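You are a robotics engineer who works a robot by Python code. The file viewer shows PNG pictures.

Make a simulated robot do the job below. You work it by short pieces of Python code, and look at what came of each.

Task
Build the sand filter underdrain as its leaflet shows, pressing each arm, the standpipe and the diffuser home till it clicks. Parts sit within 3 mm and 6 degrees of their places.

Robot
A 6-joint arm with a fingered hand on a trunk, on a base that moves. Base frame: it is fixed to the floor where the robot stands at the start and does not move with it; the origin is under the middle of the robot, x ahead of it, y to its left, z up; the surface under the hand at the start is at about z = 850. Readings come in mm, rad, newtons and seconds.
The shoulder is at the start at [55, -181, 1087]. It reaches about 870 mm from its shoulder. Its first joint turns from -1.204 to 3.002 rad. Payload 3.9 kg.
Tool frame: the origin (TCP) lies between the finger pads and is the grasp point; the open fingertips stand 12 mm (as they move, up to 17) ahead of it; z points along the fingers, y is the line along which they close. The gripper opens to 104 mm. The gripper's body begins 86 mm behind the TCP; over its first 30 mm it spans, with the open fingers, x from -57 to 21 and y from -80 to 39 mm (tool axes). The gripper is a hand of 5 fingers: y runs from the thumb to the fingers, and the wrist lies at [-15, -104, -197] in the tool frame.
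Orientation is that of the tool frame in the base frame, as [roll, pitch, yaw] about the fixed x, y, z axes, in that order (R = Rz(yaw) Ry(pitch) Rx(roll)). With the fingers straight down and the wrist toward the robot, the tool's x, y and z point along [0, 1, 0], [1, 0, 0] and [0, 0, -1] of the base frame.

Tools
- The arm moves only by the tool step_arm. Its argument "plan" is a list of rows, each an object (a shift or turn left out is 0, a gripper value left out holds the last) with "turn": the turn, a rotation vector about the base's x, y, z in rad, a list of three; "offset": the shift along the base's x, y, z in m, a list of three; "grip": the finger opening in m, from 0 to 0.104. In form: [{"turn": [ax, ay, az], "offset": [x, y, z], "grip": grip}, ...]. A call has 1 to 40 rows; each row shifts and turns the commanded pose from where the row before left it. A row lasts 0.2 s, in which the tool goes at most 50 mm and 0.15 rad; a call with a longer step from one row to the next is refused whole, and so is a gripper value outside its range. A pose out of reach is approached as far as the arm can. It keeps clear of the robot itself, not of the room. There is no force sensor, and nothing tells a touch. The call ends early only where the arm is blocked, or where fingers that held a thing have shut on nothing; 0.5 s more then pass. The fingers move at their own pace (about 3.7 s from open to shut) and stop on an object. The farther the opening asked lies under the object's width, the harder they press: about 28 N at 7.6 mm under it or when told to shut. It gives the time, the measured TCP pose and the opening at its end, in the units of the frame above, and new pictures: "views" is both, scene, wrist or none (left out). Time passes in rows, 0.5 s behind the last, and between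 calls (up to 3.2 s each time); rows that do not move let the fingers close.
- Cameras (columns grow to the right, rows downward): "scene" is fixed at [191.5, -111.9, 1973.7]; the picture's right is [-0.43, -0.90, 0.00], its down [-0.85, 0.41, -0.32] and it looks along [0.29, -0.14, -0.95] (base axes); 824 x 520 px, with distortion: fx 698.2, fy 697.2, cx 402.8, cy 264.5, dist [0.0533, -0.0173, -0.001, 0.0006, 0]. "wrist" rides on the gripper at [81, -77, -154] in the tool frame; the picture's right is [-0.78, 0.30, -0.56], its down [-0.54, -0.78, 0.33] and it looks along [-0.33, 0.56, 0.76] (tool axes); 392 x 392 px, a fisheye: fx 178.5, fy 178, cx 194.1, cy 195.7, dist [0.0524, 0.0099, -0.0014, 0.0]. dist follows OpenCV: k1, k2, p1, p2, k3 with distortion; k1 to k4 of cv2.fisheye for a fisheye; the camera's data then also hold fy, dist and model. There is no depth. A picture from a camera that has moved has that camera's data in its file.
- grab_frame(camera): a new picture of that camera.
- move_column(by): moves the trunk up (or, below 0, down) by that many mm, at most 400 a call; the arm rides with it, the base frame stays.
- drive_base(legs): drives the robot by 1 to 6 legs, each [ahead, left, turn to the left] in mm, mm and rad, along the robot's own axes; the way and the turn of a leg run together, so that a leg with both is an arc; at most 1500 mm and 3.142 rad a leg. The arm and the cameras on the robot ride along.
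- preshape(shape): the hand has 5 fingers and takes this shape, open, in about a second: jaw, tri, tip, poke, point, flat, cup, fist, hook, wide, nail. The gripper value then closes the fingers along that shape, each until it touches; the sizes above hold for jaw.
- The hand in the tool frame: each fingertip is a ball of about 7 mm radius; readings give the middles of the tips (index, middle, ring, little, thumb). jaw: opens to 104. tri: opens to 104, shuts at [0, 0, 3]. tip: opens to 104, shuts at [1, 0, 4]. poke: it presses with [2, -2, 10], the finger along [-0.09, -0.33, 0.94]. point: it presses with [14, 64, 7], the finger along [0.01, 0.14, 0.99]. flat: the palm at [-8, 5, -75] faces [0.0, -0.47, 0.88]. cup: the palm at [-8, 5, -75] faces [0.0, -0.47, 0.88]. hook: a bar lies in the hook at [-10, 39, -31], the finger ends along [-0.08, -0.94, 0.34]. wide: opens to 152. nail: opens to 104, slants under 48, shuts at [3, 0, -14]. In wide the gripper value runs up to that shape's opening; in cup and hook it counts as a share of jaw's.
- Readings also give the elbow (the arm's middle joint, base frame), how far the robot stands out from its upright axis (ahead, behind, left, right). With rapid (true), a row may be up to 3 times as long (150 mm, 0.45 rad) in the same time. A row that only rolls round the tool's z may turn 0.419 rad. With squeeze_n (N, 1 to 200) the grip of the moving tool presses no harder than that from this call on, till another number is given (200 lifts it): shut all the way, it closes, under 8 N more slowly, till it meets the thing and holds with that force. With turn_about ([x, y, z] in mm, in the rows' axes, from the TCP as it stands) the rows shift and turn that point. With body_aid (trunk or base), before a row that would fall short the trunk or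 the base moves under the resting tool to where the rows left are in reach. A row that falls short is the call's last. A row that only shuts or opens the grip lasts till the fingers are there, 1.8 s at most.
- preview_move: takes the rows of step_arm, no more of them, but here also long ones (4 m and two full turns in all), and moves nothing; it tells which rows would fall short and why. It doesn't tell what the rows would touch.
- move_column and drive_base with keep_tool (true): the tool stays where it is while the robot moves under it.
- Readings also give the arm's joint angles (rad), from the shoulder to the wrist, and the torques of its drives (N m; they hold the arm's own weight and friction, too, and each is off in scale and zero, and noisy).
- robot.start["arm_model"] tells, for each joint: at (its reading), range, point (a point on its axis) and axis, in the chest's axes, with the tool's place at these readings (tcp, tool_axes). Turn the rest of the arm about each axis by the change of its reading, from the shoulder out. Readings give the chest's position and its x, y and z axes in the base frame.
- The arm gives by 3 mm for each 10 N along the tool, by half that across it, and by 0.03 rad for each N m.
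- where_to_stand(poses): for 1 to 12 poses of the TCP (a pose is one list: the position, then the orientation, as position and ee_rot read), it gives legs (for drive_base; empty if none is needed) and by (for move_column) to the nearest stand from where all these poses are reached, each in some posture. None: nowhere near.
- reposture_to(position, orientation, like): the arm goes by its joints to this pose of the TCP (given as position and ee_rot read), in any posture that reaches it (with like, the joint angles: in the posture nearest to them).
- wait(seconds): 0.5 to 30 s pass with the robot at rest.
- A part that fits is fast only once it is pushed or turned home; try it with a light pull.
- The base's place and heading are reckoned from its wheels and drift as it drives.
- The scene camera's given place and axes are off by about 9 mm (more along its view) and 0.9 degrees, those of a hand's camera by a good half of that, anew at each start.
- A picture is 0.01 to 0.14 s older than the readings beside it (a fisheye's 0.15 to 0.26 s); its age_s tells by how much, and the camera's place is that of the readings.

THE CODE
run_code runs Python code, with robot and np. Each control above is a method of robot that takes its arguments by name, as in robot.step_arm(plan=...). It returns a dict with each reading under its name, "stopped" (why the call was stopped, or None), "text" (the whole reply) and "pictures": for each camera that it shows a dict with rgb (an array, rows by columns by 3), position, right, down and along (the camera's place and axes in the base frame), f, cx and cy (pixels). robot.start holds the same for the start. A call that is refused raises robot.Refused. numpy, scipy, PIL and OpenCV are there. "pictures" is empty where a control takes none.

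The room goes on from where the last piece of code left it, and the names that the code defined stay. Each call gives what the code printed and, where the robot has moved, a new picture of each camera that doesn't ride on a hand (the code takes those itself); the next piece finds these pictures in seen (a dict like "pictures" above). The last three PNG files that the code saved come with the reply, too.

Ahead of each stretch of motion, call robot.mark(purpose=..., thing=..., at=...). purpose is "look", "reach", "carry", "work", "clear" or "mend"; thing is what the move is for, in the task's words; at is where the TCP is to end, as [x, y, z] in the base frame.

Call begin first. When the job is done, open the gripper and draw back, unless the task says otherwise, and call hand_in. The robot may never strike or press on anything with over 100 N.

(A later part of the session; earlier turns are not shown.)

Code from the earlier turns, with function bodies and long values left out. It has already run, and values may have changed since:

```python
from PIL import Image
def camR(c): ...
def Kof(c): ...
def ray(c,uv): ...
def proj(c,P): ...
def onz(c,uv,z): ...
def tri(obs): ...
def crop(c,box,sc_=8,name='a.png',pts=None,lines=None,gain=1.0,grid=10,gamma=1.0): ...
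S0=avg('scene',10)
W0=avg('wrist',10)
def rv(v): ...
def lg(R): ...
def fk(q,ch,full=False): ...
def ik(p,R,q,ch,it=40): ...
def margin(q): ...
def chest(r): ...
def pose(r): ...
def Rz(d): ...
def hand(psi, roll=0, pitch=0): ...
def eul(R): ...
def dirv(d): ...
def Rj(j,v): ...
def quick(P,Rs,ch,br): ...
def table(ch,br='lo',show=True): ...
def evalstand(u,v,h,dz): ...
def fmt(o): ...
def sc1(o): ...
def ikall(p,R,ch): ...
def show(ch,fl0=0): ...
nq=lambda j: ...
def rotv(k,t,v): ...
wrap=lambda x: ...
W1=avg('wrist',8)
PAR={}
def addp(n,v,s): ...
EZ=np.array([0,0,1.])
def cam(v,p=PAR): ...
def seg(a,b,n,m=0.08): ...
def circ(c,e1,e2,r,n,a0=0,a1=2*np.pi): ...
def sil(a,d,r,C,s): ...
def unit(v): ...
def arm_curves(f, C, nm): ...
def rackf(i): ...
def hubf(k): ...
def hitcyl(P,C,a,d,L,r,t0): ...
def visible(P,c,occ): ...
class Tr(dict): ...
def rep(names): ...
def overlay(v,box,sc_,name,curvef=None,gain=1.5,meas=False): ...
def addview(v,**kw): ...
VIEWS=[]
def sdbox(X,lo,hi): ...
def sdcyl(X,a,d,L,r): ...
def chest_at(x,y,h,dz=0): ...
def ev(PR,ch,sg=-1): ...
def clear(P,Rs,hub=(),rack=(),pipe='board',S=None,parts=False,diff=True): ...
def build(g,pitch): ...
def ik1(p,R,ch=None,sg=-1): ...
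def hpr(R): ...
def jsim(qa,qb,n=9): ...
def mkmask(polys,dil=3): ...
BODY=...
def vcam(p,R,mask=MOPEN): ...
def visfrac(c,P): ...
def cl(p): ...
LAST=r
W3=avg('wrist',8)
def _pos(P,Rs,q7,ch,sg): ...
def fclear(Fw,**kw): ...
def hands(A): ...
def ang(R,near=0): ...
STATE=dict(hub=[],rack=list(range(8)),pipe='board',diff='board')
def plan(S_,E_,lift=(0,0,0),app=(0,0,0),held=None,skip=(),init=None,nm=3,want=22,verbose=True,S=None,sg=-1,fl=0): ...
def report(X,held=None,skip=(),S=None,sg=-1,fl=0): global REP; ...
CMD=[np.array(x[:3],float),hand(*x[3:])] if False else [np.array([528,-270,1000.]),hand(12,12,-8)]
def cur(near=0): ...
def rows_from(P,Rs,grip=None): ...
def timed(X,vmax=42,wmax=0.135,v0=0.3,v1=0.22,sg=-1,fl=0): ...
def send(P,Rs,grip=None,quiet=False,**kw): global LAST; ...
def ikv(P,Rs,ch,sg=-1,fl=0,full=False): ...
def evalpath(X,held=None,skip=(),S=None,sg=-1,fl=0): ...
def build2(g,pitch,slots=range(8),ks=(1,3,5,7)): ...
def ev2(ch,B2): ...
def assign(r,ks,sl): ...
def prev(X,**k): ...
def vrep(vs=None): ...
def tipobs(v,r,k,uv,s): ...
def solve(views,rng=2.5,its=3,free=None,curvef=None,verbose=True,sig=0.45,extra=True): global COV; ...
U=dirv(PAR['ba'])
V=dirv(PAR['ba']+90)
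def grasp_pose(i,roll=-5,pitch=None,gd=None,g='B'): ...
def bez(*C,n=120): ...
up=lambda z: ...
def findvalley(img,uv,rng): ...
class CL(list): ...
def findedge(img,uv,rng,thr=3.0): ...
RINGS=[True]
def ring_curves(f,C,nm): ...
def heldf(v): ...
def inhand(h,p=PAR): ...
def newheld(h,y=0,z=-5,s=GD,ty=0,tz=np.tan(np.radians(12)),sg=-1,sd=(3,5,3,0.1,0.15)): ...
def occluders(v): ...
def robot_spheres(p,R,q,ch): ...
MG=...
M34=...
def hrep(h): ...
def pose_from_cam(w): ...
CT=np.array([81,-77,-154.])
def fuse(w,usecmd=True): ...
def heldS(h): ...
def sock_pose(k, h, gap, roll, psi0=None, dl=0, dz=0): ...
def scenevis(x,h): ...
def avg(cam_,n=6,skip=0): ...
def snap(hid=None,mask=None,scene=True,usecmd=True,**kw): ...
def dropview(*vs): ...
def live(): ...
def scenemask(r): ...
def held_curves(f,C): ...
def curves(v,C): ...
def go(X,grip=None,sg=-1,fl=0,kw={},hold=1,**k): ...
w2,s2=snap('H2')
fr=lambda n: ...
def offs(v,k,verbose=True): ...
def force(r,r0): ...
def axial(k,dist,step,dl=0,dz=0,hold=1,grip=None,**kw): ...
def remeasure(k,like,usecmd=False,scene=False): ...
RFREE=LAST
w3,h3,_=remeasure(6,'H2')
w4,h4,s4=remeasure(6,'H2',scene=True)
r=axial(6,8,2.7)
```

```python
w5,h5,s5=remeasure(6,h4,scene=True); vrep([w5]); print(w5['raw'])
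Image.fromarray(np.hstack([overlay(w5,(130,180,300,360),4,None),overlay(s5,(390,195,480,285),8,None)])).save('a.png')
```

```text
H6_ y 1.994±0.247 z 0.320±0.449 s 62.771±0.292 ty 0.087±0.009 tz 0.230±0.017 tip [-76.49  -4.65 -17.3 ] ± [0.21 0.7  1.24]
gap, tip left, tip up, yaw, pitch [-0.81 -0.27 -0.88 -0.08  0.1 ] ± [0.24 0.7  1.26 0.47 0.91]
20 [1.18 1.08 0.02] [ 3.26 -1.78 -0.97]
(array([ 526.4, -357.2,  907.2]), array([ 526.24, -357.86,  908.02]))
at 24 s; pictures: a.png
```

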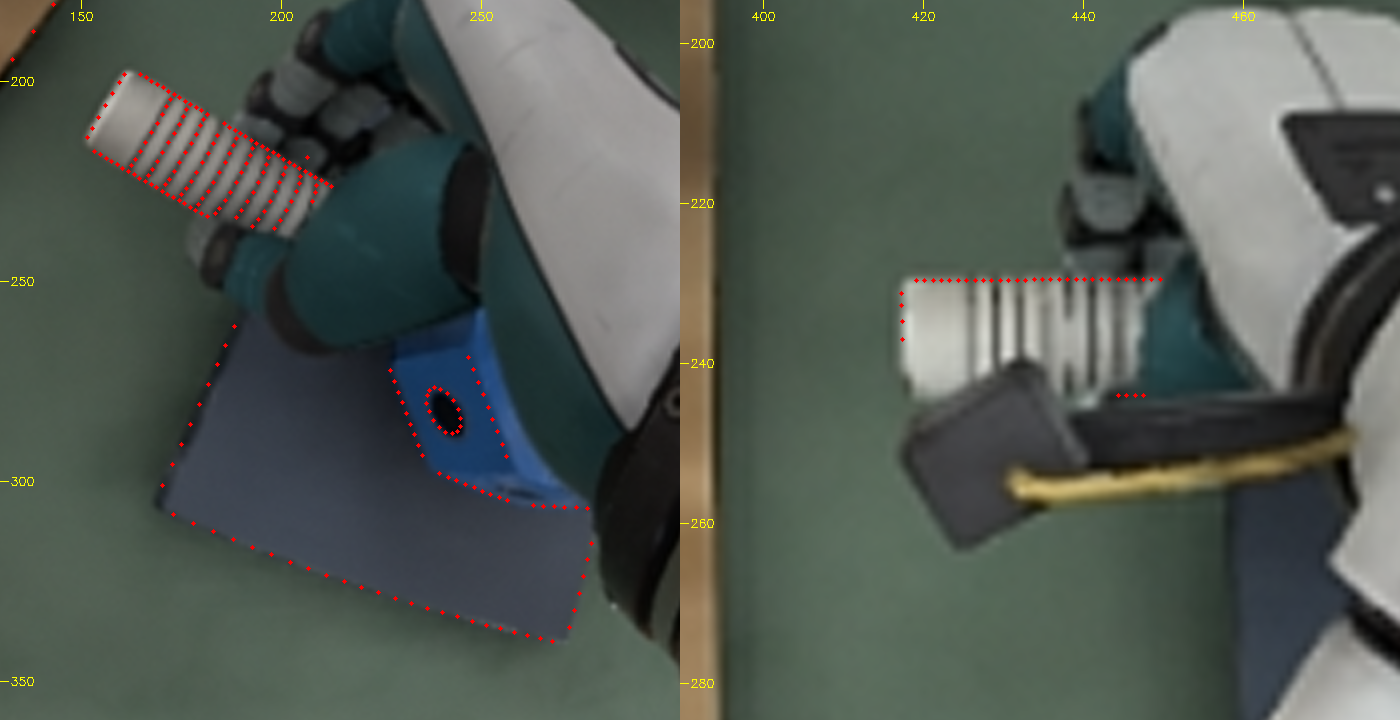

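```python
class Al:
    def __init__(s,p,m): s.p=p; s.m=m
    def __getitem__(s,k): return s.p[s.m.get(k,k)]
_curves1=curves
def curves(v,C):
    out=list.__iter__(_curves1(v,C)); m=v.get('alias')
    if v.get('only'): out=[o for o in out if o[0].startswith(v['only'])]
    return CL([(n,(lambda p,g=g:g(Al(p,m))) if m else g,w) for n,g,w in out])
HUBC=('plate','hub','hole','col','held','harm')
NE=[0]
def new_epoch(keep=()):
    NE[0]+=1; e='@%d'%NE[0]; m={n:n+e for n in('hx','hy','pa')}; m['ha']='pa'+e
    for n in('hx','hy','pa'): addp(n+e,PAR[n],20)
    for v in VIEWS:
        if 'alias' not in v and not any(v is k for k in keep): v['alias']=m
    return e
for v in (s4,s5): v['static']=True; v['only']=HUBC
e0=new_epoch(keep=(w4,s4,w5,s5))
def hubfit(vs,h=None,rngs=(5,3,2)):
    fr=lambda n:n in('hx','hy','pa','ha') or (h and n.startswith(h)) or any(n.startswith('v%dt'%v['id']) or n.startswith('v%dr'%v['id']) for v in vs)
    for rng in rngs: solve(vs,rng,2,fr,verbose=False)
    print('hub',np.array([PAR['hx'],PAR['hy'],PAR['pa']]),'moved (u,v,deg)',np.r_[(np.array([PAR['hx']-PAR['hx@1'],PAR['hy']-PAR['hy@1'],0])@np.c_[U,V]),PAR['pa']-PAR['pa@1']])
hubfit([w4,s4],h4); offs(w4,6); vrep([w4]); new_epoch(keep=(w5,s5))
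hubfit([w5,s5],h5); offs(w5,6); vrep([w5])
Image.fromarray(np.hstack([overlay(w5,(130,180,300,360),4,None),overlay(s5,(450,185,570,305),6,None)])).save('a.png')
```

```text
hub [ 485.24 -453.79  -24.72] moved (u,v,deg) [ 0.05  0.05 -0.07]
gap, tip left, tip up, yaw, pitch [1.86 0.54 0.77 0.78 0.13] ± [0.29 0.72 1.28 0.51 0.93]
18 [-0.23  0.58  0.45] [ 0.92  0.48 -0.25]
hub [ 483.47 -456.66  -24.65] moved (u,v,deg) [-0.37 -3.3   0.  ]
gap, tip left, tip up, yaw, pitch [ 1.89 -0.35  0.7  -0.09  0.25] ± [0.27 0.7  1.24 0.5  0.91]
20 [0.7  0.98 1.24] [ 1.42 -1.01 -0.58]
at 24 s; pictures: a.png
```

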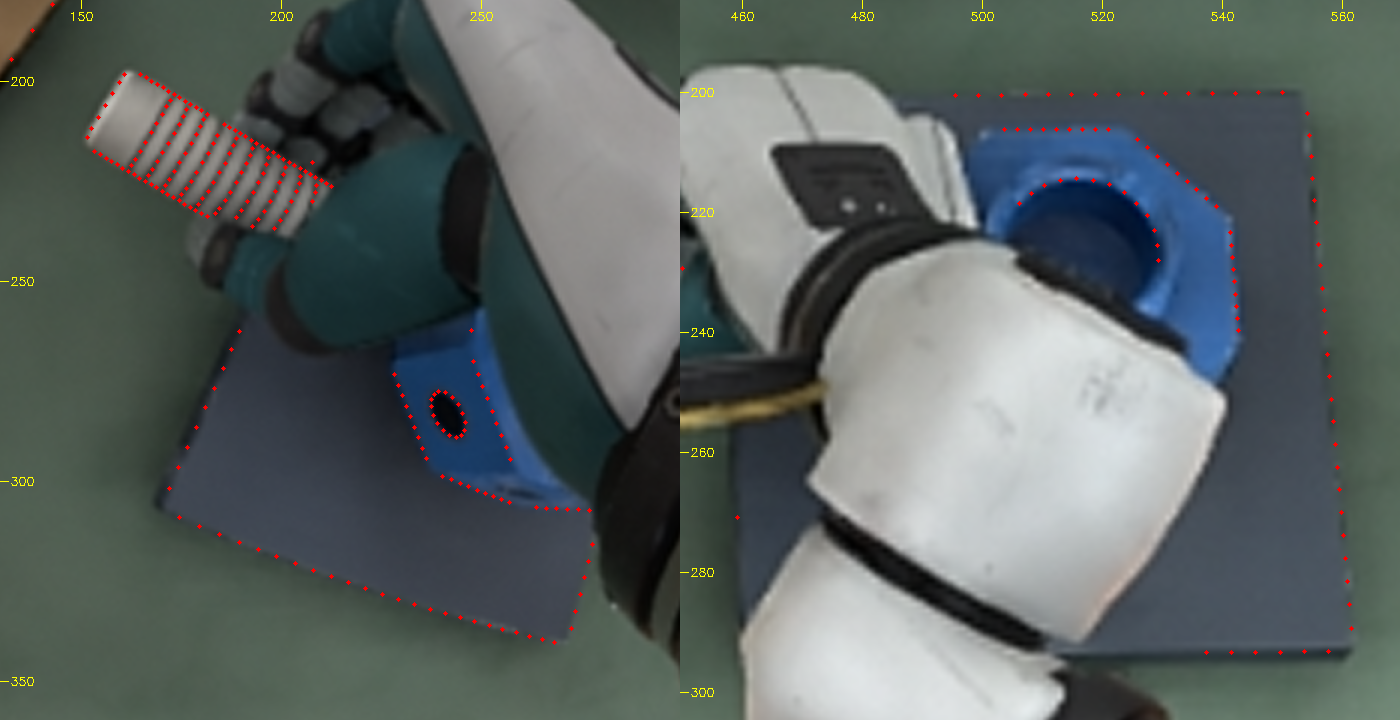

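```python
r=axial(6,-14,3.5); print(r['fingertips'],r['joint torques'])
```

```text
t 25.3 err (in,left,up) [ 4.81 -0.66 -1.18] mrad [-3.52 -0.11 -1.4 ] F [-4.03 -0.75  1.36] grip 15.8
[[4.8, 17.3, 3.7], [-11.2, 13.6, 3.5], [-27.6, 13.4, 0.3], [-42.0, 15.1, -12.9], [2.6, -12.8, 1.8]] [4.99, 9.35, -0.6, 6.96, -0.76, 1.55, 0.28]
at 25 s; pictures: scene
```

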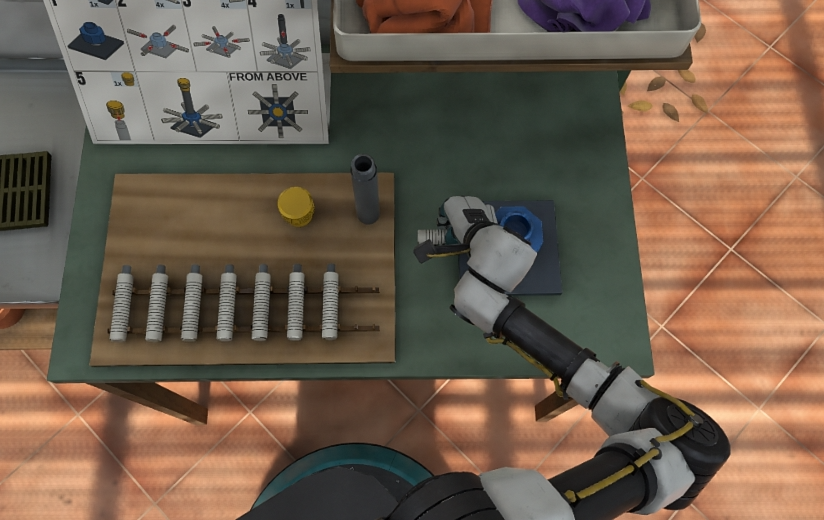

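```python
def check(k,like,show=False):
    new_epoch(); w,h,s=remeasure(None,like,scene=True); s['static']=True; s['only']=HUBC
    hubfit([w,s],h); w['o']=offs(w,k)
    if show: Image.fromarray(np.hstack([overlay(w,(130,180,300,360),4,None),overlay(s,(400,150,600,330),4,None)])).save('a.png')
    return w,h,s
w6,h6,s6=check(6,h4,True); vrep([w6])
```

```text
H7_ y 2.212±0.259 z -0.637±0.466 s 63.673±0.316 ty 0.079±0.009 tz 0.207±0.016 tip [-77.78  -3.94 -16.75] ± [0.19 0.69 1.17]
hub [ 483.19 -456.64  -24.55] moved (u,v,deg) [-0.63 -3.4   0.1 ]
gap, tip left, tip up, yaw, pitch [ 2.23  0.1   0.06 -0.1  -0.16] ± [0.29 0.7  1.19 0.49 0.89]
22 [-0.37  0.69  0.71] [ 1.08 -0.12  1.63]
at 25 s; pictures: a.png
```

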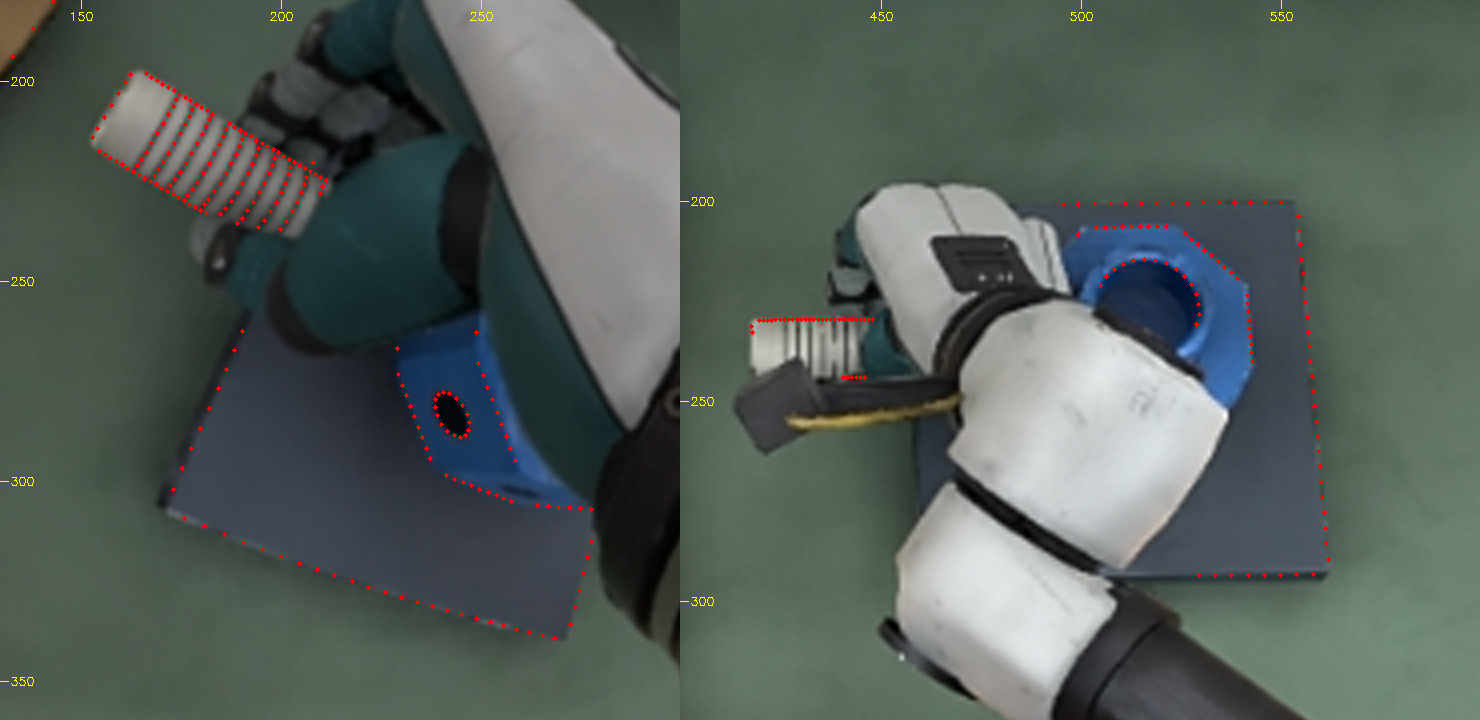

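```python
r=axial(6,-3,1.5); print(r['fingertips'],r['joint torques'])
```

```text
t 26.2 err (in,left,up) [ 4.97 -2.4  -5.48] mrad [-9.37 -0.53 -2.17] F [-6.15  3.88  5.27] grip 12.6
[[5.4, 13.2, 3.2], [-10.2, 8.2, 2.3], [-28.5, 9.9, -0.7], [-42.0, 15.1, -12.9], [2.0, -6.6, -0.5]] [8.81, 11.33, -0.19, 8.47, -1.39, 2.71, 0.34]
at 26 s; pictures: scene
```

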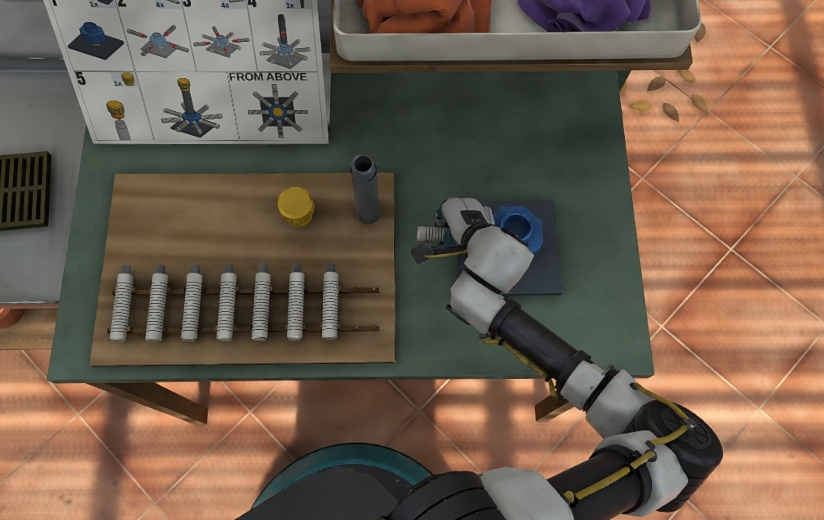

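```python
w7,h7,s7=check(6,h6)
HUB=np.array([PAR['hx'],PAR['hy'],PAR['oz']])
cS,c0,c1=cam(S0),cam(W0),cam(W1)
for nm,o in [('Lbot',[(cS,(330.7,72.7)),(c0,(144.2,43)),(c1,(120.4,99.5)),(cam(W3),(330.8,109.3))])]:
    X,e=tri(o); print(nm,X,(X-HUB)@U,(X-HUB)@V,np.ravel(e))
STATE['hub']=[6]
for k,rolls in ((4,(-12,-8,-4,0,4,8)),(2,(14,18,22,26,30)),(0,(-34,-30,-26,-22,38,42,46))):
    for r_ in rolls:
        Xs=np.array([sock_pose(k,'H2',g,r_) for g in (23,10,-9)]); q,ql,o=evalpath(Xs); print(k,r_,ql,{a:v.round().astype(int).tolist() for a,v in o.items() if v.min()<35},q[1])
```

```text
H8_ y 3.264±0.572 z -3.000±1.141 s 64.880±0.775 ty -0.070±0.013 tz 0.164±0.025 tip [-79.62   8.81 -16.07] ± [0.55 1.06 1.52]
hub [ 483.3  -456.67  -24.56] moved (u,v,deg) [-0.51 -3.38  0.09]
gap, tip left, tip up, yaw, pitch [ 5.07 15.23 -5.65 10.05 -2.49] ± [0.71 1.27 1.43 0.85 1.35]
Lbot [ 756.67 -272.06 1119.23] 171.77172868055231 281.61184844744207 [ 0.35 -0.36 -0.04 -0.11 -0.15 -0.36 -0.62  0.88]
4 -12 [0.22 0.29 0.39] {'hub': [38, 26, 8], 'pipe': [4, 6, 13]} [ 0.46  0.44 -0.    0.96 -0.48 -1.52  1.91]
4 -8 [0.26 0.33 0.42] {'shelf': [30, 30, 35], 'hub': [39, 26, 8], 'pipe': [12, 14, 20]} [ 0.44  0.46 -0.    1.01 -0.39 -1.53  1.9 ]
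4 -4 [0.29 0.37 0.42] {'shelf': [22, 23, 28], 'hub': [39, 26, 8], 'pipe': [22, 23, 29]} [ 0.42  0.49 -0.    1.05 -0.29 -1.54  1.89]
4 0 [0.32 0.4  0.41] {'shelf': [16, 16, 23], 'hub': [39, 27, 9], 'pipe': [33, 34, 40]} [ 0.41  0.53 -0.    1.09 -0.19 -1.54  1.89]
4 4 [0.35 0.44 0.41] {'shelf': [10, 11, 18], 'hub': [39, 27, 9]} [ 0.39  0.56 -0.    1.13 -0.09 -1.54  1.89]
4 8 [0.38 0.47 0.42] {'shelf': [5, 6, 14], 'hub': [39, 27, 9], 'table': [34, 34, 34]} [ 0.37  0.6  -0.    1.16  0.01 -1.54  1.89]
2 14 [0.05 0.07 0.04] {'hub': [38, 27, 9], 'table': [32, 32, 32]} [ 0.19  0.91 -0.    1.17  0.77 -1.94 -2.92]
2 18 [0.15 0.15 0.12] {'hub': [38, 27, 9], 'table': [31, 31, 31]} [ 0.07  0.97 -0.    1.29  0.87 -1.85 -2.82]
2 22 [0.21 0.22 0.23] {'hub': [37, 27, 9], 'table': [30, 30, 30]} [-0.05  1.05 -0.    1.39  0.97 -1.74 -2.73]
2 26 [0.16 0.18 0.2 ] {'hub': [37, 26, 8], 'table': [29, 29, 29]} [-0.19  1.13 -0.    1.48  1.05 -1.61 -2.64]
2 30 [0.1  0.12 0.15] {'hub': [37, 26, 8], 'table': [28, 28, 28]} [-0.34  1.23 -0.    1.56  1.12 -1.44 -2.54]
0 -34 [0.16 0.18 0.19] {'hub': [37, 25, 6], 'table': [29, 29, 29]} [-0.22  1.12 -0.    0.93  2.47 -1.71 -1.96]
0 -30 [0.13 0.15 0.18] {'hub': [37, 25, 7], 'table': [30, 30, 30]} [-0.31  1.17 -0.    1.03  2.5  -1.6  -1.94]
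0 -26 [0.09 0.11 0.15] {'hub': [37, 25, 7], 'table': [31, 31, 31]} [-0.39  1.23 -0.    1.12  2.53 -1.5  -1.92]
0 -22 [0.05 0.08 0.12] {'hub': [38, 25, 7], 'table': [32, 32, 32]} [-0.47  1.29 -0.    1.2   2.55 -1.4  -1.9 ]
0 38 [0.07 0.14 0.21] {'hub': [38, 26, 8], 'table': [26, 26, 26], 'h6': [57, 45, 28]} [-0.41  1.19 -0.    1.94  1.22 -1.46 -0.64]
0 42 [0.18 0.22 0.27] {'hub': [38, 26, 8], 'table': [25, 25, 25], 'h6': [55, 43, 26]} [-0.32  1.05 -0.    1.94  1.07 -1.64 -0.64]
0 46 [0.26 0.22 0.16] {'hub': [38, 26, 7], 'table': [24, 24, 24], 'h6': [54, 41, 24]} [-0.25  0.93 -0.    1.93  0.93 -1.79 -0.67]
at 26 s; pictures: none, as the robot has not moved
```

```python
dropview(w7,s7)
Image.fromarray(np.hstack([crop(w6,(130,180,280,330),4,None,gain=1.5,grid=20),crop(w7,(130,180,280,330),4,None,gain=1.5,grid=20),crop(s6,(400,200,460,275),8,None,grid=20),crop(s7,(400,200,460,275),8,None,grid=20)])).save('a.png')
```

```text
at 26 s; pictures: none, as the robot has not moved
```

View /workdir/runs/start0/a.png

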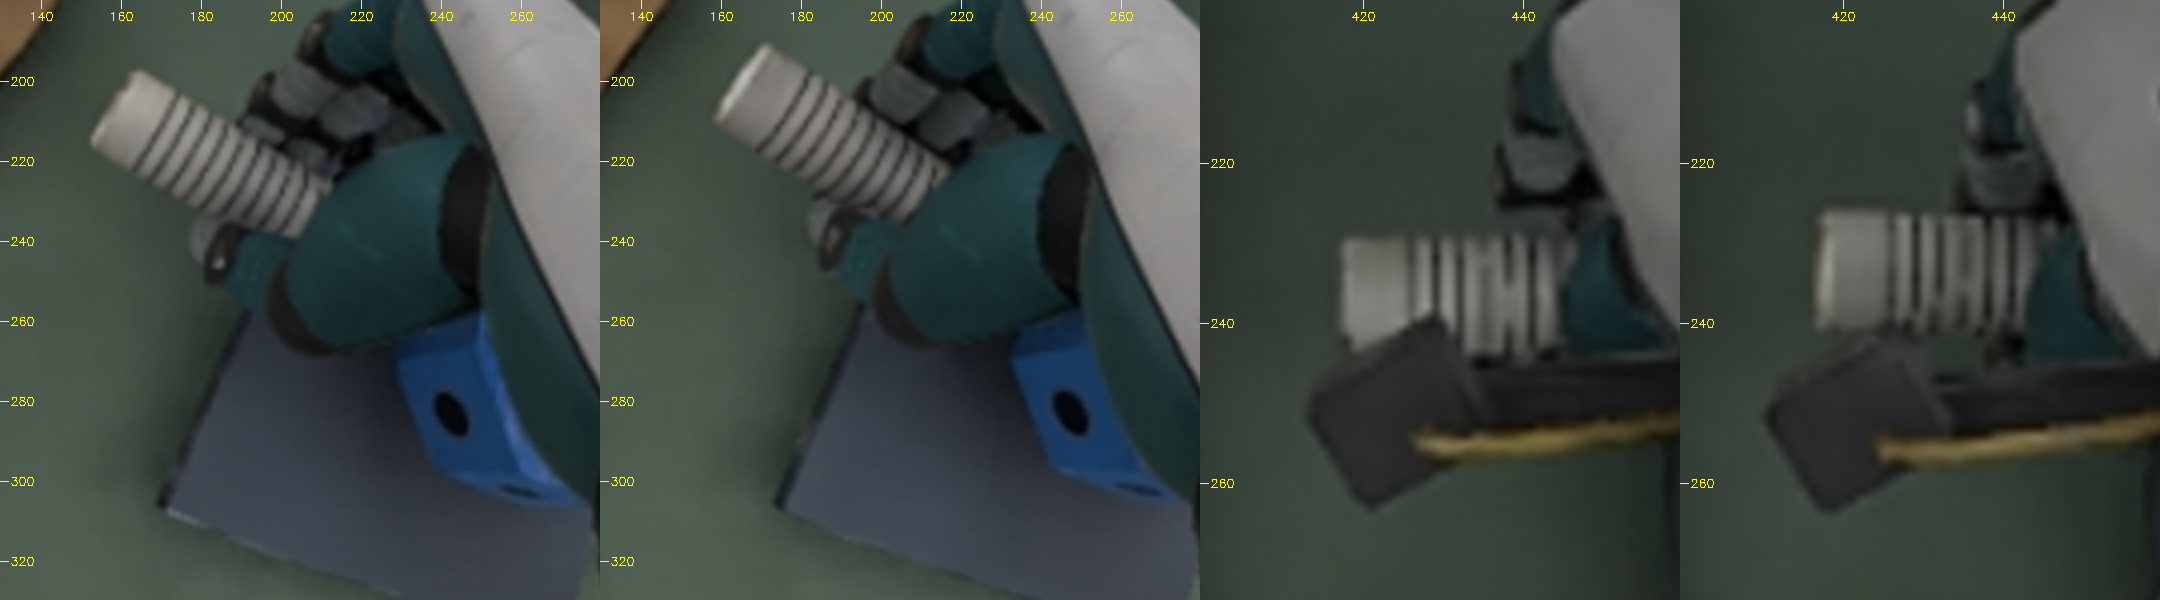

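```python
w7['w']=s7['w']=1
m=mkmask([BODY,[(240,166),(206,180),(195,197),(200,207),(218,217),(243,216)],[(245,213),(226,217),(212,229),(206,236),(194,231),(186,228),(180,236),(186,247),(210,268),(252,258)]],1); w7['mask']=m
for y,z,ty,tz in ((3,-12,0.08,0.15),(5,-8,0.1,0.2),(1,-15,0.05,0.1)):
  for s_ in (63,65.5):
    newheld(h7,y,z,s_,ty,tz); fr=lambda n:n.startswith(h7)
    RINGS[0]=False; solve([w7,s7],4,4,fr,verbose=False); RINGS[0]=True; solve([w7,s7],2,3,fr,verbose=False); hrep(h7); offs(w7,6); print(np.median(abs(np.concatenate([x[2] for x in w7['meas'] if x[0].startswith('held')]))))
Image.fromarray(np.hstack([overlay(w7,(145,180,235,260),8,None),overlay(s7,(400,195,480,275),8,None)])).save('b.png')
```

```text
H8_ y 5.751±0.301 z -9.646±0.484 s 65.087±0.364 ty 0.097±0.009 tz 0.150±0.016 tip [-79.83  -1.96 -21.62] ± [0.21 0.72 1.15]
gap, tip left, tip up, yaw, pitch [ 2.95  0.35  0.72 -1.36 -3.37] ± [0.32 0.7  1.13 0.49 0.88]
0.09917616468673132
H8_ y 5.780±0.301 z -9.594±0.484 s 65.133±0.363 ty 0.097±0.009 tz 0.152±0.016 tip [-79.85  -2.   -21.7 ] ± [0.21 0.72 1.15]
gap, tip left, tip up, yaw, pitch [ 2.91  0.32  0.79 -1.4  -3.28] ± [0.31 0.7  1.14 0.49 0.89]
0.09613729519920003
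H8_ y 5.809±0.302 z -9.549±0.484 s 65.159±0.363 ty 0.098±0.009 tz 0.152±0.016 tip [-79.87  -1.99 -21.7 ] ± [0.21 0.72 1.15]
gap, tip left, tip up, yaw, pitch [ 2.89  0.33  0.78 -1.41 -3.25] ± [0.31 0.7  1.14 0.49 0.89]
0.09528238604628192
H8_ y 5.843±0.301 z -9.488±0.482 s 65.214±0.361 ty 0.099±0.009 tz 0.154±0.016 tip [-79.89  -2.04 -21.8 ] ± [0.21 0.72 1.16]
gap, tip left, tip up, yaw, pitch [ 2.85  0.29  0.88 -1.47 -3.14] ± [0.31 0.7  1.14 0.49 0.89]
0.0923830230258876
H8_ y 5.697±0.302 z -9.736±0.484 s 65.016±0.364 ty 0.096±0.009 tz 0.148±0.016 tip [-79.79  -1.93 -21.53] ± [0.21 0.71 1.14]
gap, tip left, tip up, yaw, pitch [ 3.    0.38  0.63 -1.3  -3.49] ± [0.32 0.69 1.12 0.49 0.88]
0.09490677162655713
H8_ y 5.728±0.301 z -9.683±0.484 s 65.063±0.364 ty 0.096±0.009 tz 0.149±0.016 tip [-79.81  -1.96 -21.61] ± [0.21 0.72 1.14]
gap, tip left, tip up, yaw, pitch [ 2.96  0.35  0.71 -1.35 -3.4 ] ± [0.32 0.7  1.13 0.49 0.88]
0.09765498971591213
at 26 s; pictures: b.png
```

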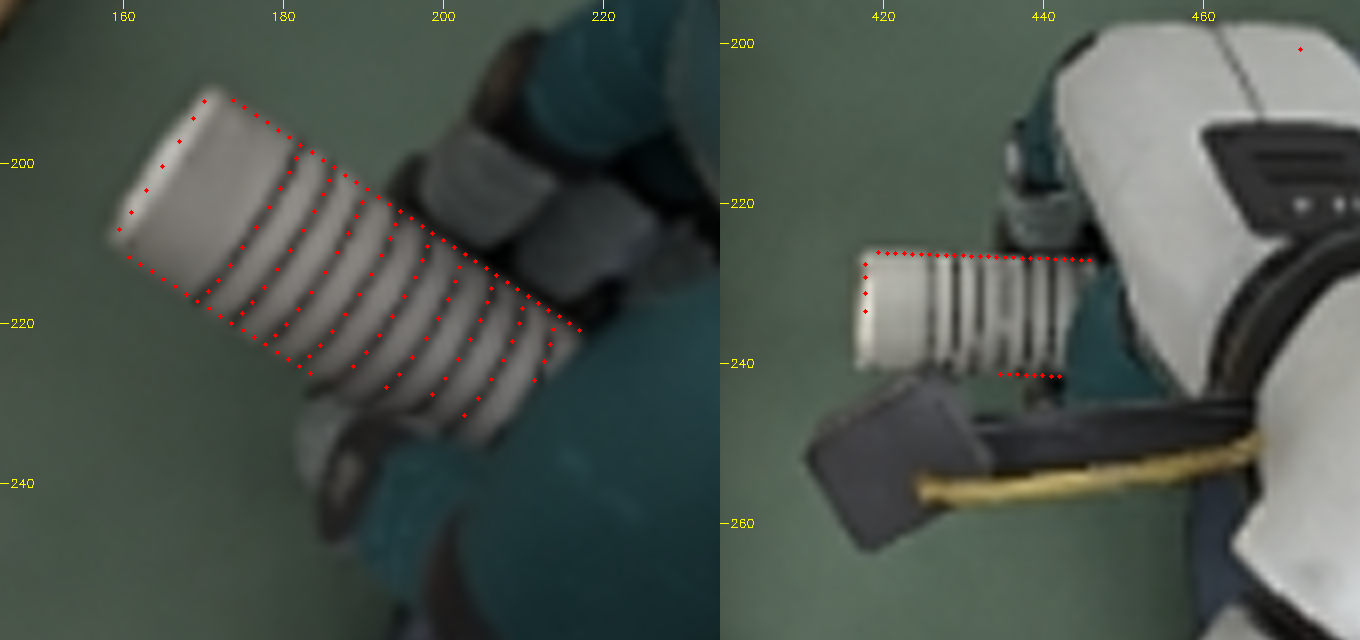

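```python
robot.mark(purpose='clear',thing='arm',at=cl(CMD[0]+[0,0,40]))
r=axial(6,6,2,hold=2,grip=36); print(r['fingertips'])
```

```text
t 27.5 err (in,left,up) [-0.85 -1.11 -0.68] mrad [-3.81  3.88 -2.4 ] F [ 1.26 -0.1  -0.33] grip 35.4
[[5.6, 25.2, 3.9], [-10.8, 25.3, 3.9], [-27.6, 25.7, 0.1], [-42.0, 28.0, -11.8], [-0.6, -26.5, 3.2]]
at 28 s; pictures: scene
```

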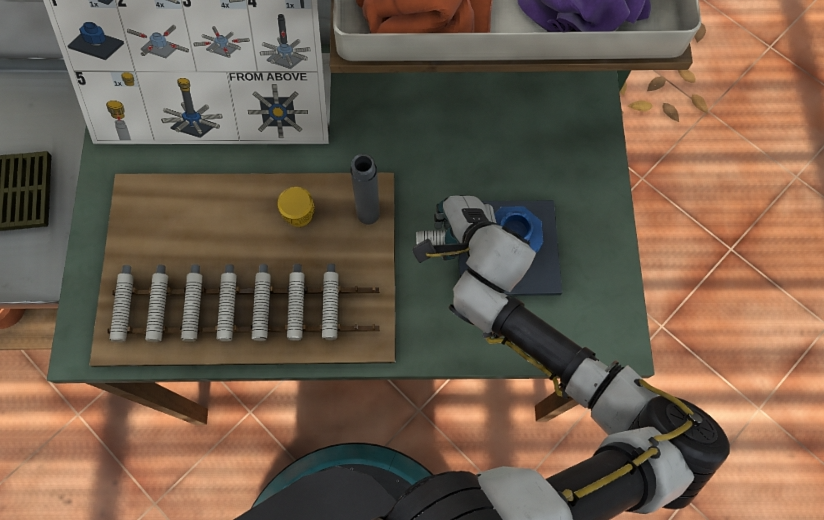

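```python
_MG=MG; MG=M34
w8,h8,s8=check(6,h6,True); MG=_MG
```

```text
H9_ y 1.557±0.797 z 0.646±1.793 s 64.185±0.922 ty 0.055±0.026 tz 0.251±0.052 tip [-77.66  -2.73 -18.85] ± [1.09 2.36 4.43]
hub [ 483.21 -456.6   -24.52] moved (u,v,deg) [-0.62 -3.36  0.13]
gap, tip left, tip up, yaw, pitch [4.91 3.63 2.01 1.87 2.27] ± [0.58 2.31 4.36 1.38 2.77]
at 28 s; pictures: a.png
```

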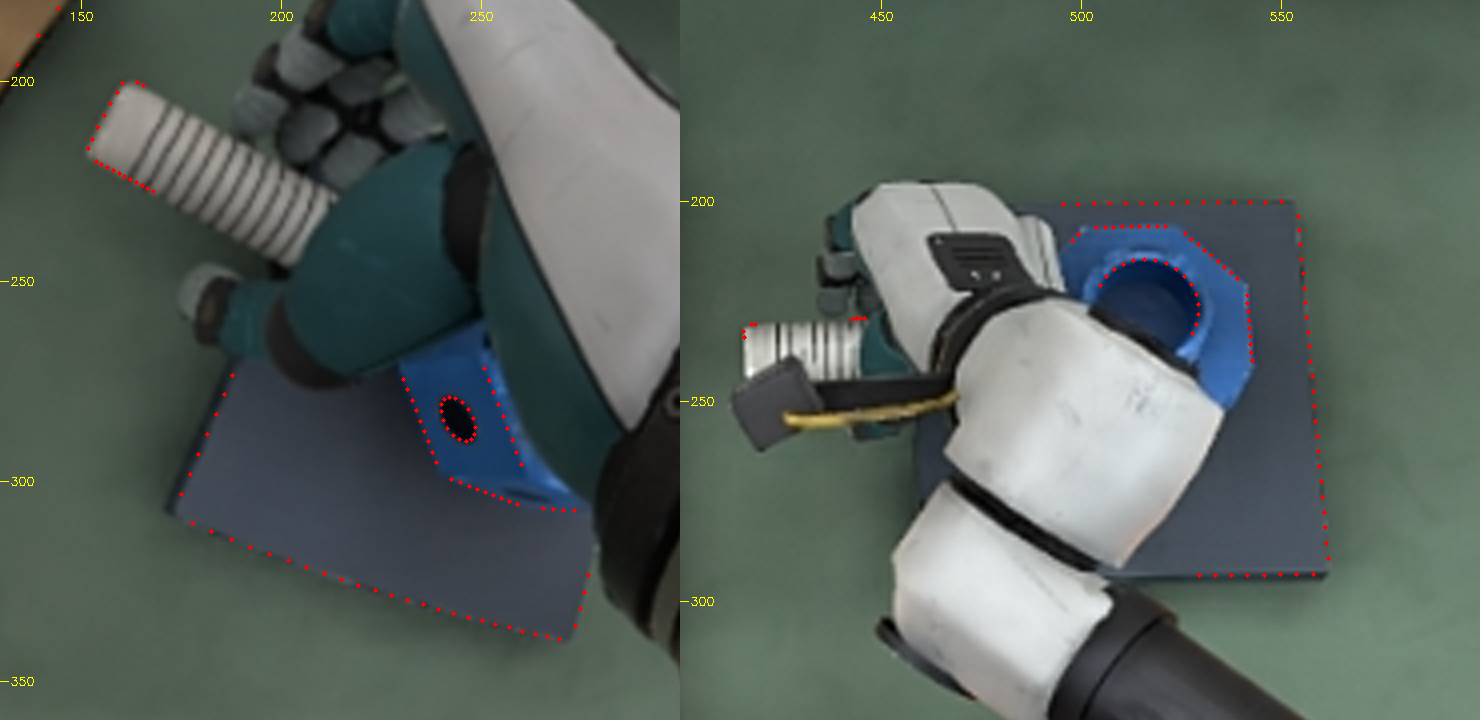

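```python
STATE['hub']=[]; w8['hub']=[]; s8['hub']=[]
for s_ in (62,64.2,66.5):
    newheld(h8,1.5,0.6,s_,0.06,0.22); fr=lambda n:n.startswith(h8)
    RINGS[0]=False; solve([w8,s8],4,4,fr,verbose=False); RINGS[0]=True; solve([w8,s8],2,3,fr,verbose=False); hrep(h8); offs(w8,6)
Image.fromarray(np.hstack([overlay(w8,(145,180,235,260),8,None),overlay(s8,(400,195,480,275),8,None)])).save('b.png')
```

```text
H9_ y 1.997±0.243 z 3.784±0.523 s 65.006±0.315 ty 0.080±0.011 tz 0.276±0.020 tip [-77.86  -4.22 -17.68] ± [0.3  0.87 1.52]
gap, tip left, tip up, yaw, pitch [ 4.43  0.21  1.27 -0.25  3.27] ± [0.18 0.86 1.54 0.57 1.05]
H9_ y 2.011±0.243 z 3.816±0.523 s 65.033±0.314 ty 0.080±0.011 tz 0.277±0.020 tip [-77.86  -4.25 -17.74] ± [0.3  0.87 1.52]
gap, tip left, tip up, yaw, pitch [ 4.42  0.17  1.33 -0.29  3.33] ± [0.18 0.86 1.55 0.57 1.05]
H9_ y 2.025±0.244 z 3.851±0.524 s 65.061±0.313 ty 0.081±0.011 tz 0.278±0.020 tip [-77.86  -4.29 -17.81] ± [0.31 0.87 1.53]
gap, tip left, tip up, yaw, pitch [ 4.4   0.14  1.4  -0.32  3.4 ] ± [0.17 0.86 1.56 0.57 1.06]
at 28 s; pictures: b.png
```

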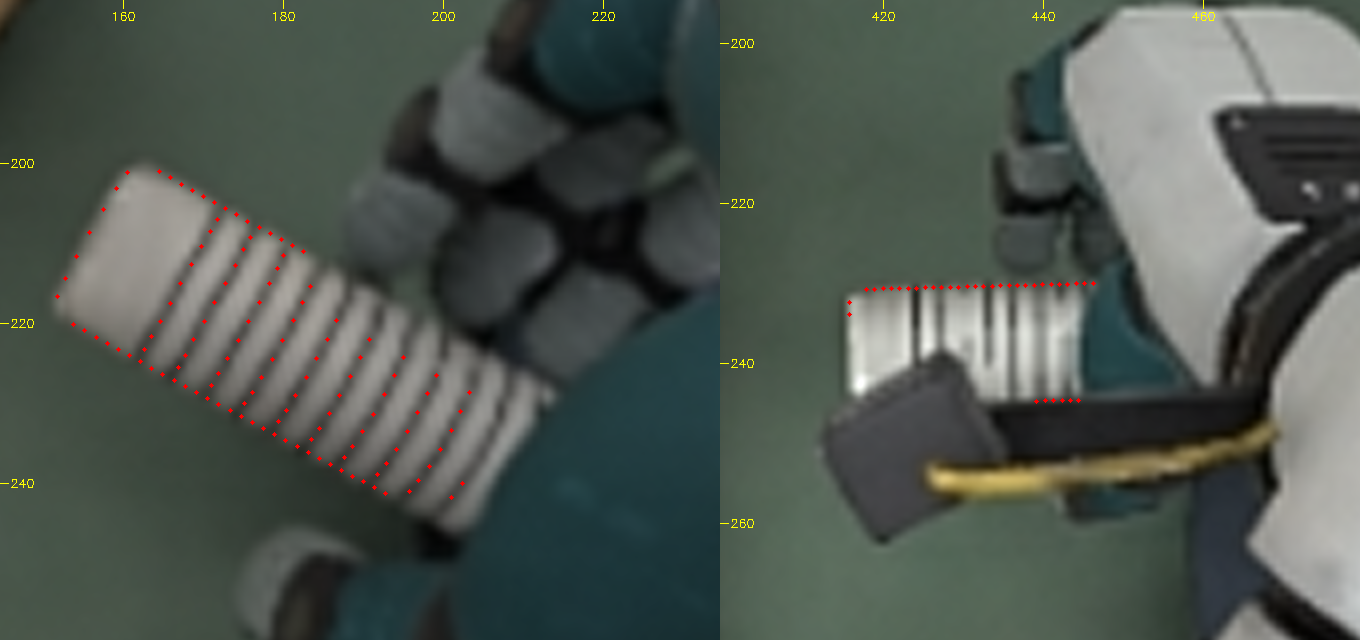

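```python
robot.mark(purpose='mend',thing='arm',at=cl(sock_pose(6,h8,20,0)[:3]))
r=send([CMD[0]],[CMD[1]],grip=0); print(r['fingertips'])
r=axial(6,-16,4,hold=0); print(r['fingertips'])
```

```text
t 29.3 1 rows; pos [ 530.2 -353.8  907.8] err [ 1.04  0.63 -0.68] mrad [4.17 2.21 1.6 ] grip 13.1  ["joints allow a turn about the tool's z of: [1.571, -0.524]"]
[[8.2, 14.5, 5.0], [-10.8, 13.4, 3.2], [-26.8, 12.6, 0.8], [-43.9, 13.4, -11.8], [0.7, -16.8, 3.7]]
t 30.4 err (in,left,up) [0.21 0.32 0.82] mrad [-5.61  1.75 -0.99] F [ 0.75  0.39 -0.67] grip 12.9
[[7.5, 14.9, 5.3], [-10.8, 13.4, 3.2], [-27.3, 11.7, 0.0], [-41.8, 9.8, -12.2], [2.0, -15.9, 2.8]]
at 30 s; pictures: scene
```

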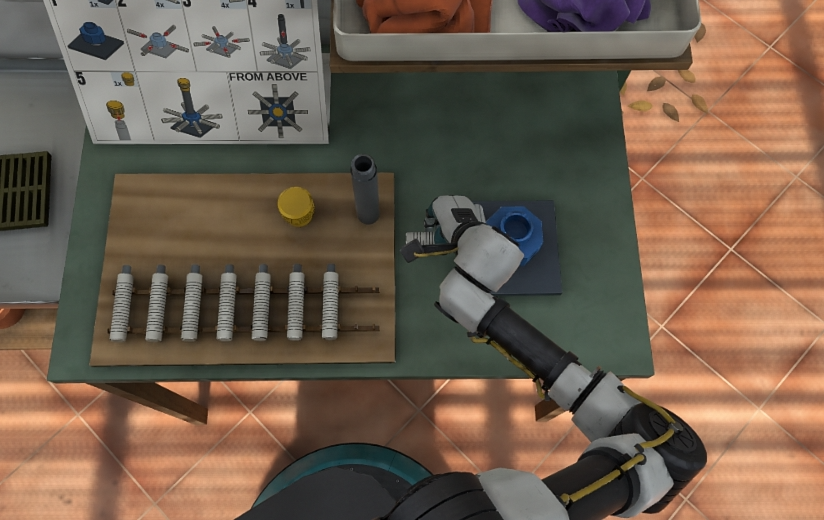

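```python
w9,h9,s9=check(6,h8,True)
```

```text
H10_ y -1.087±0.229 z 2.617±0.459 s 63.242±0.247 ty 0.085±0.006 tz 0.296±0.014 tip [-75.73  -7.52 -19.81] ± [0.24 0.51 1.04]
hub [ 483.41 -456.76  -24.38] moved (u,v,deg) [-0.38 -3.43  0.27]
gap, tip left, tip up, yaw, pitch [20.09 -3.45  4.6  -0.61  4.5 ] ± [0.19 0.53 1.07 0.37 0.72]
at 30 s; pictures: a.png
```

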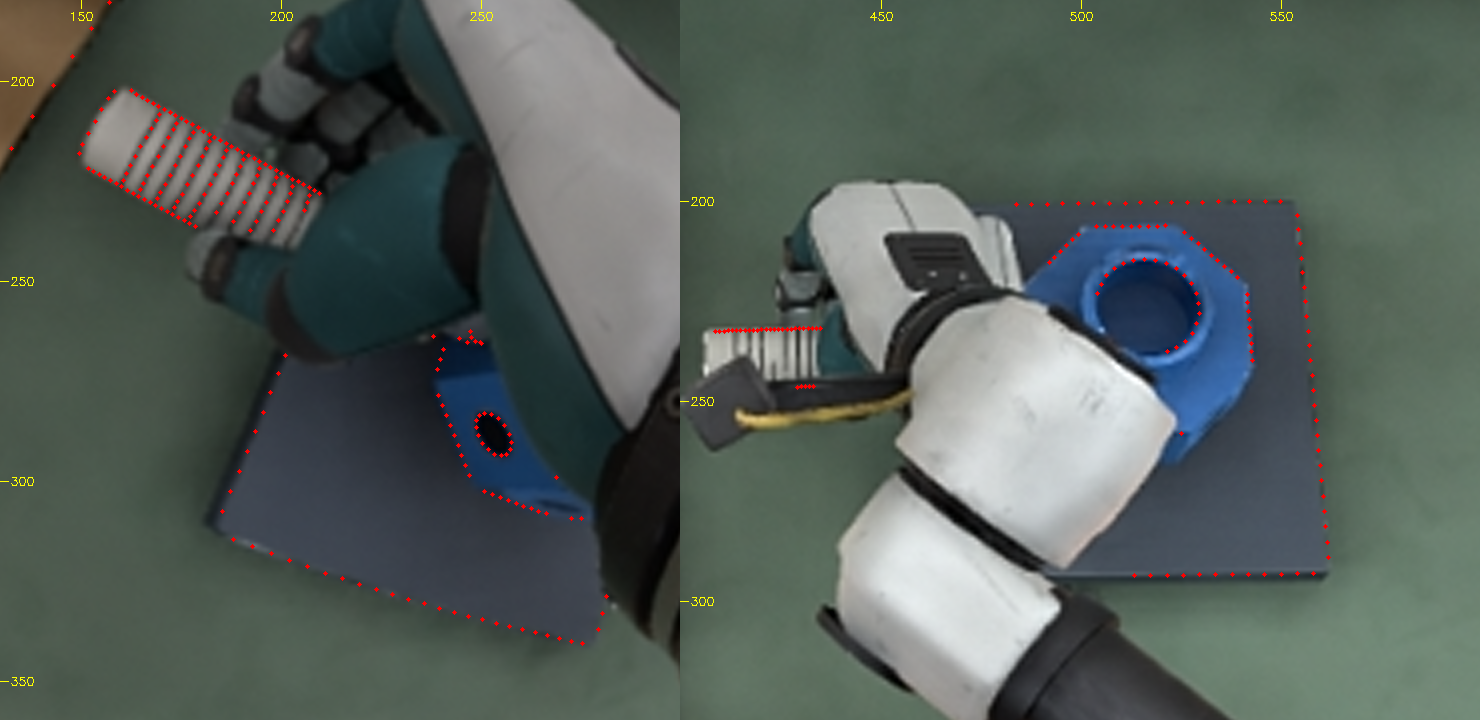

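```python
def truepose(v):
    p_,R_=pose(v['r']); n=v['id']; Rn=rv([PAR[f'v{n}r{i}'] for i in range(3)]); Cw=p_+R_@CT
    return Cw+np.array([PAR[f'v{n}t{i}'] for i in range(3)])+Rn@(p_-Cw),Rn@R_
def tipbias(v,h):
    p,R=truepose(v); pc,Rc=v['r']['cmd']; a,d=inhand(h); t=a+16*d; return p+R@t-(pc+Rc@t)
def status(k):
    r=LAST; D=hubf(k)(PAR)[1]; B=np.array([D,np.cross(EZ,D),EZ]); e=B@(pose(r)[0]-CMD[0])
    print('t %.1f'%r['time_s'],'err (in,left,up)',e,'F',B@force(r,RFREE),'grip',r['grip_width']); return e
def insert(k,h,roll,gaps,bias):
    Y=np.array([sock_pose(k,h,g,roll) for g in gaps]); Y[:,:3]-=bias
    send(Y[:,:3],hands(Y[:,3:]),quiet=True); return status(k)
print(tipbias(w2,'H2'),tipbias(w9,h9))
bias=(tipbias(w2,'H2')+tipbias(w9,h9))/2; RFREE=LAST
robot.mark(purpose='work',thing='arm',at=cl(sock_pose(6,h9,2,0)[:3]))
e=insert(6,h9,0,[20.5,19.5,17.5,15,12,9],bias)
assert abs(e[0])<2
e=insert(6,h9,0,[5,2,-1,-4,-6.5],bias)
```

```text
[-0.46  0.15  0.38] [-1.07  0.05  0.39]
t 32.0 err (in,left,up) [-0.15  0.3  -0.65] F [-0.79  1.51 -1.58] grip 12.3
t 33.3 err (in,left,up) [-7.2   1.28  0.35] F [10.53  3.96 -2.85] grip 12.2
at 33 s; pictures: scene
```

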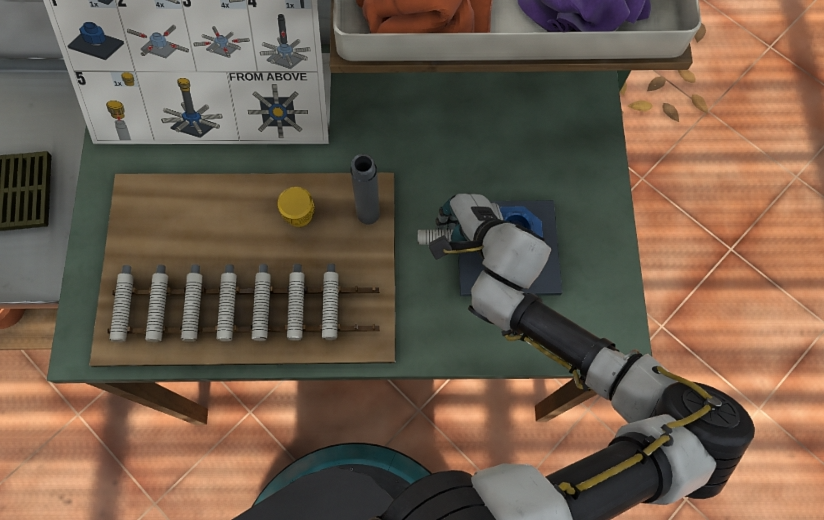

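```python
w10,h10,s10=check(6,h9)
```

```text
H11_ y -1.051±0.237 z 2.546±0.464 s 62.388±0.236 ty 0.094±0.009 tz 0.308±0.018 tip [-74.62  -8.05 -20.43] ± [0.34 0.75 1.43]
hub [ 483.55 -456.51  -24.52] moved (u,v,deg) [-0.35 -3.13  0.13]
gap, tip left, tip up, yaw, pitch [ 1.72 -0.36  0.22 -0.32  0.12] ± [0.24 0.75 1.48 0.5  0.96]
at 33 s; pictures: none, as the robot has not moved
```

```python
e=insert(6,h9,0,[-8.5],bias)
e=insert(6,h9,0,[-4,0,3,4.5],bias)
```

```text
t 33.8 err (in,left,up) [-8.18  0.12  0.65] F [13.36  7.46 -4.55] grip 11.9
t 34.9 err (in,left,up) [ 3.18 -0.63 -0.45] F [-2.5   0.93  1.48] grip 12.0
at 35 s; pictures: scene
```

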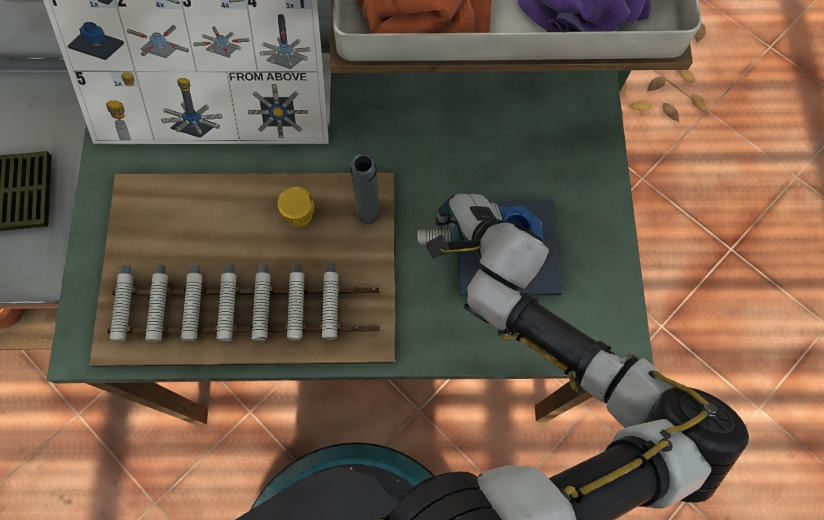

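```python
w11,h11,s11=check(6,h10)
```

```text
H12_ y -1.258±0.231 z 2.146±0.451 s 62.343±0.236 ty 0.084±0.007 tz 0.299±0.015 tip [-74.81  -7.51 -20.25] ± [0.26 0.6  1.15]
hub [ 483.1  -456.62  -24.47] moved (u,v,deg) [-0.71 -3.42  0.18]
gap, tip left, tip up, yaw, pitch [ 2.13  0.1   0.59 -0.18  0.15] ± [0.23 0.6  1.19 0.41 0.79]
at 35 s; pictures: none, as the robot has not moved
```

```python
robot.mark(purpose='clear',thing='arm',at=cl(CMD[0]+[0,0,40]))
r=send([CMD[0]],[CMD[1]],grip=34)
```

```text
t 36.1 1 rows; pos [ 531.9 -354.6  910.1] err [ 0.01  0.47 -0.15] mrad [2.69 1.67 0.22] grip 34.9  ["joints allow a turn about the tool's z of: [1.571, -0.349]"]
at 36 s; pictures: scene
```

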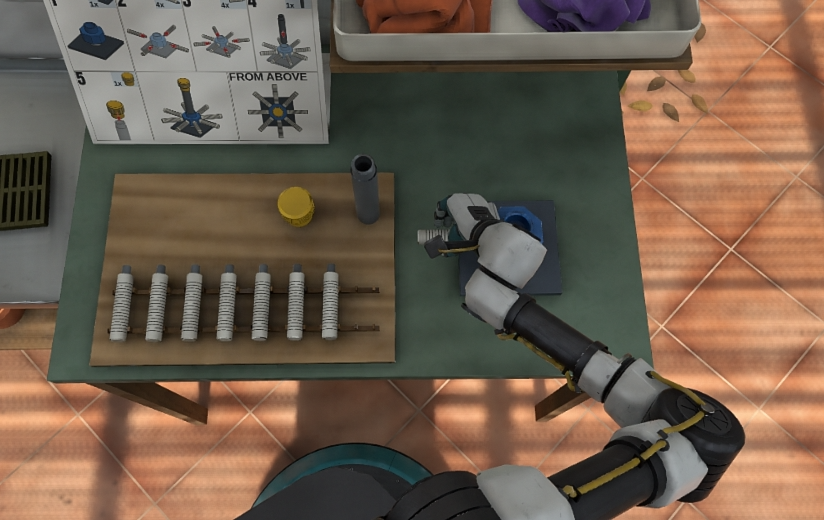

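```python
def checkfree(k,like,show=False):
    global MG
    _=MG; MG=M34
    try: return check(k,like,show)
    finally: MG=_
w12,h12,s12=checkfree(6,h11)
```

```text
H13_ y -1.944±0.263 z 1.489±0.510 s 66.299±0.289 ty 0.085±0.011 tz 0.300±0.020 tip [-78.57  -8.64 -22.08] ± [0.35 0.92 1.55]
hub [ 483.1  -456.68  -24.58] moved (u,v,deg) [-0.69 -3.48  0.07]
gap, tip left, tip up, yaw, pitch [ 2.09 -0.01  1.04  0.08  0.08] ± [0.27 0.92 1.59 0.58 1.03]
at 36 s; pictures: none, as the robot has not moved
```

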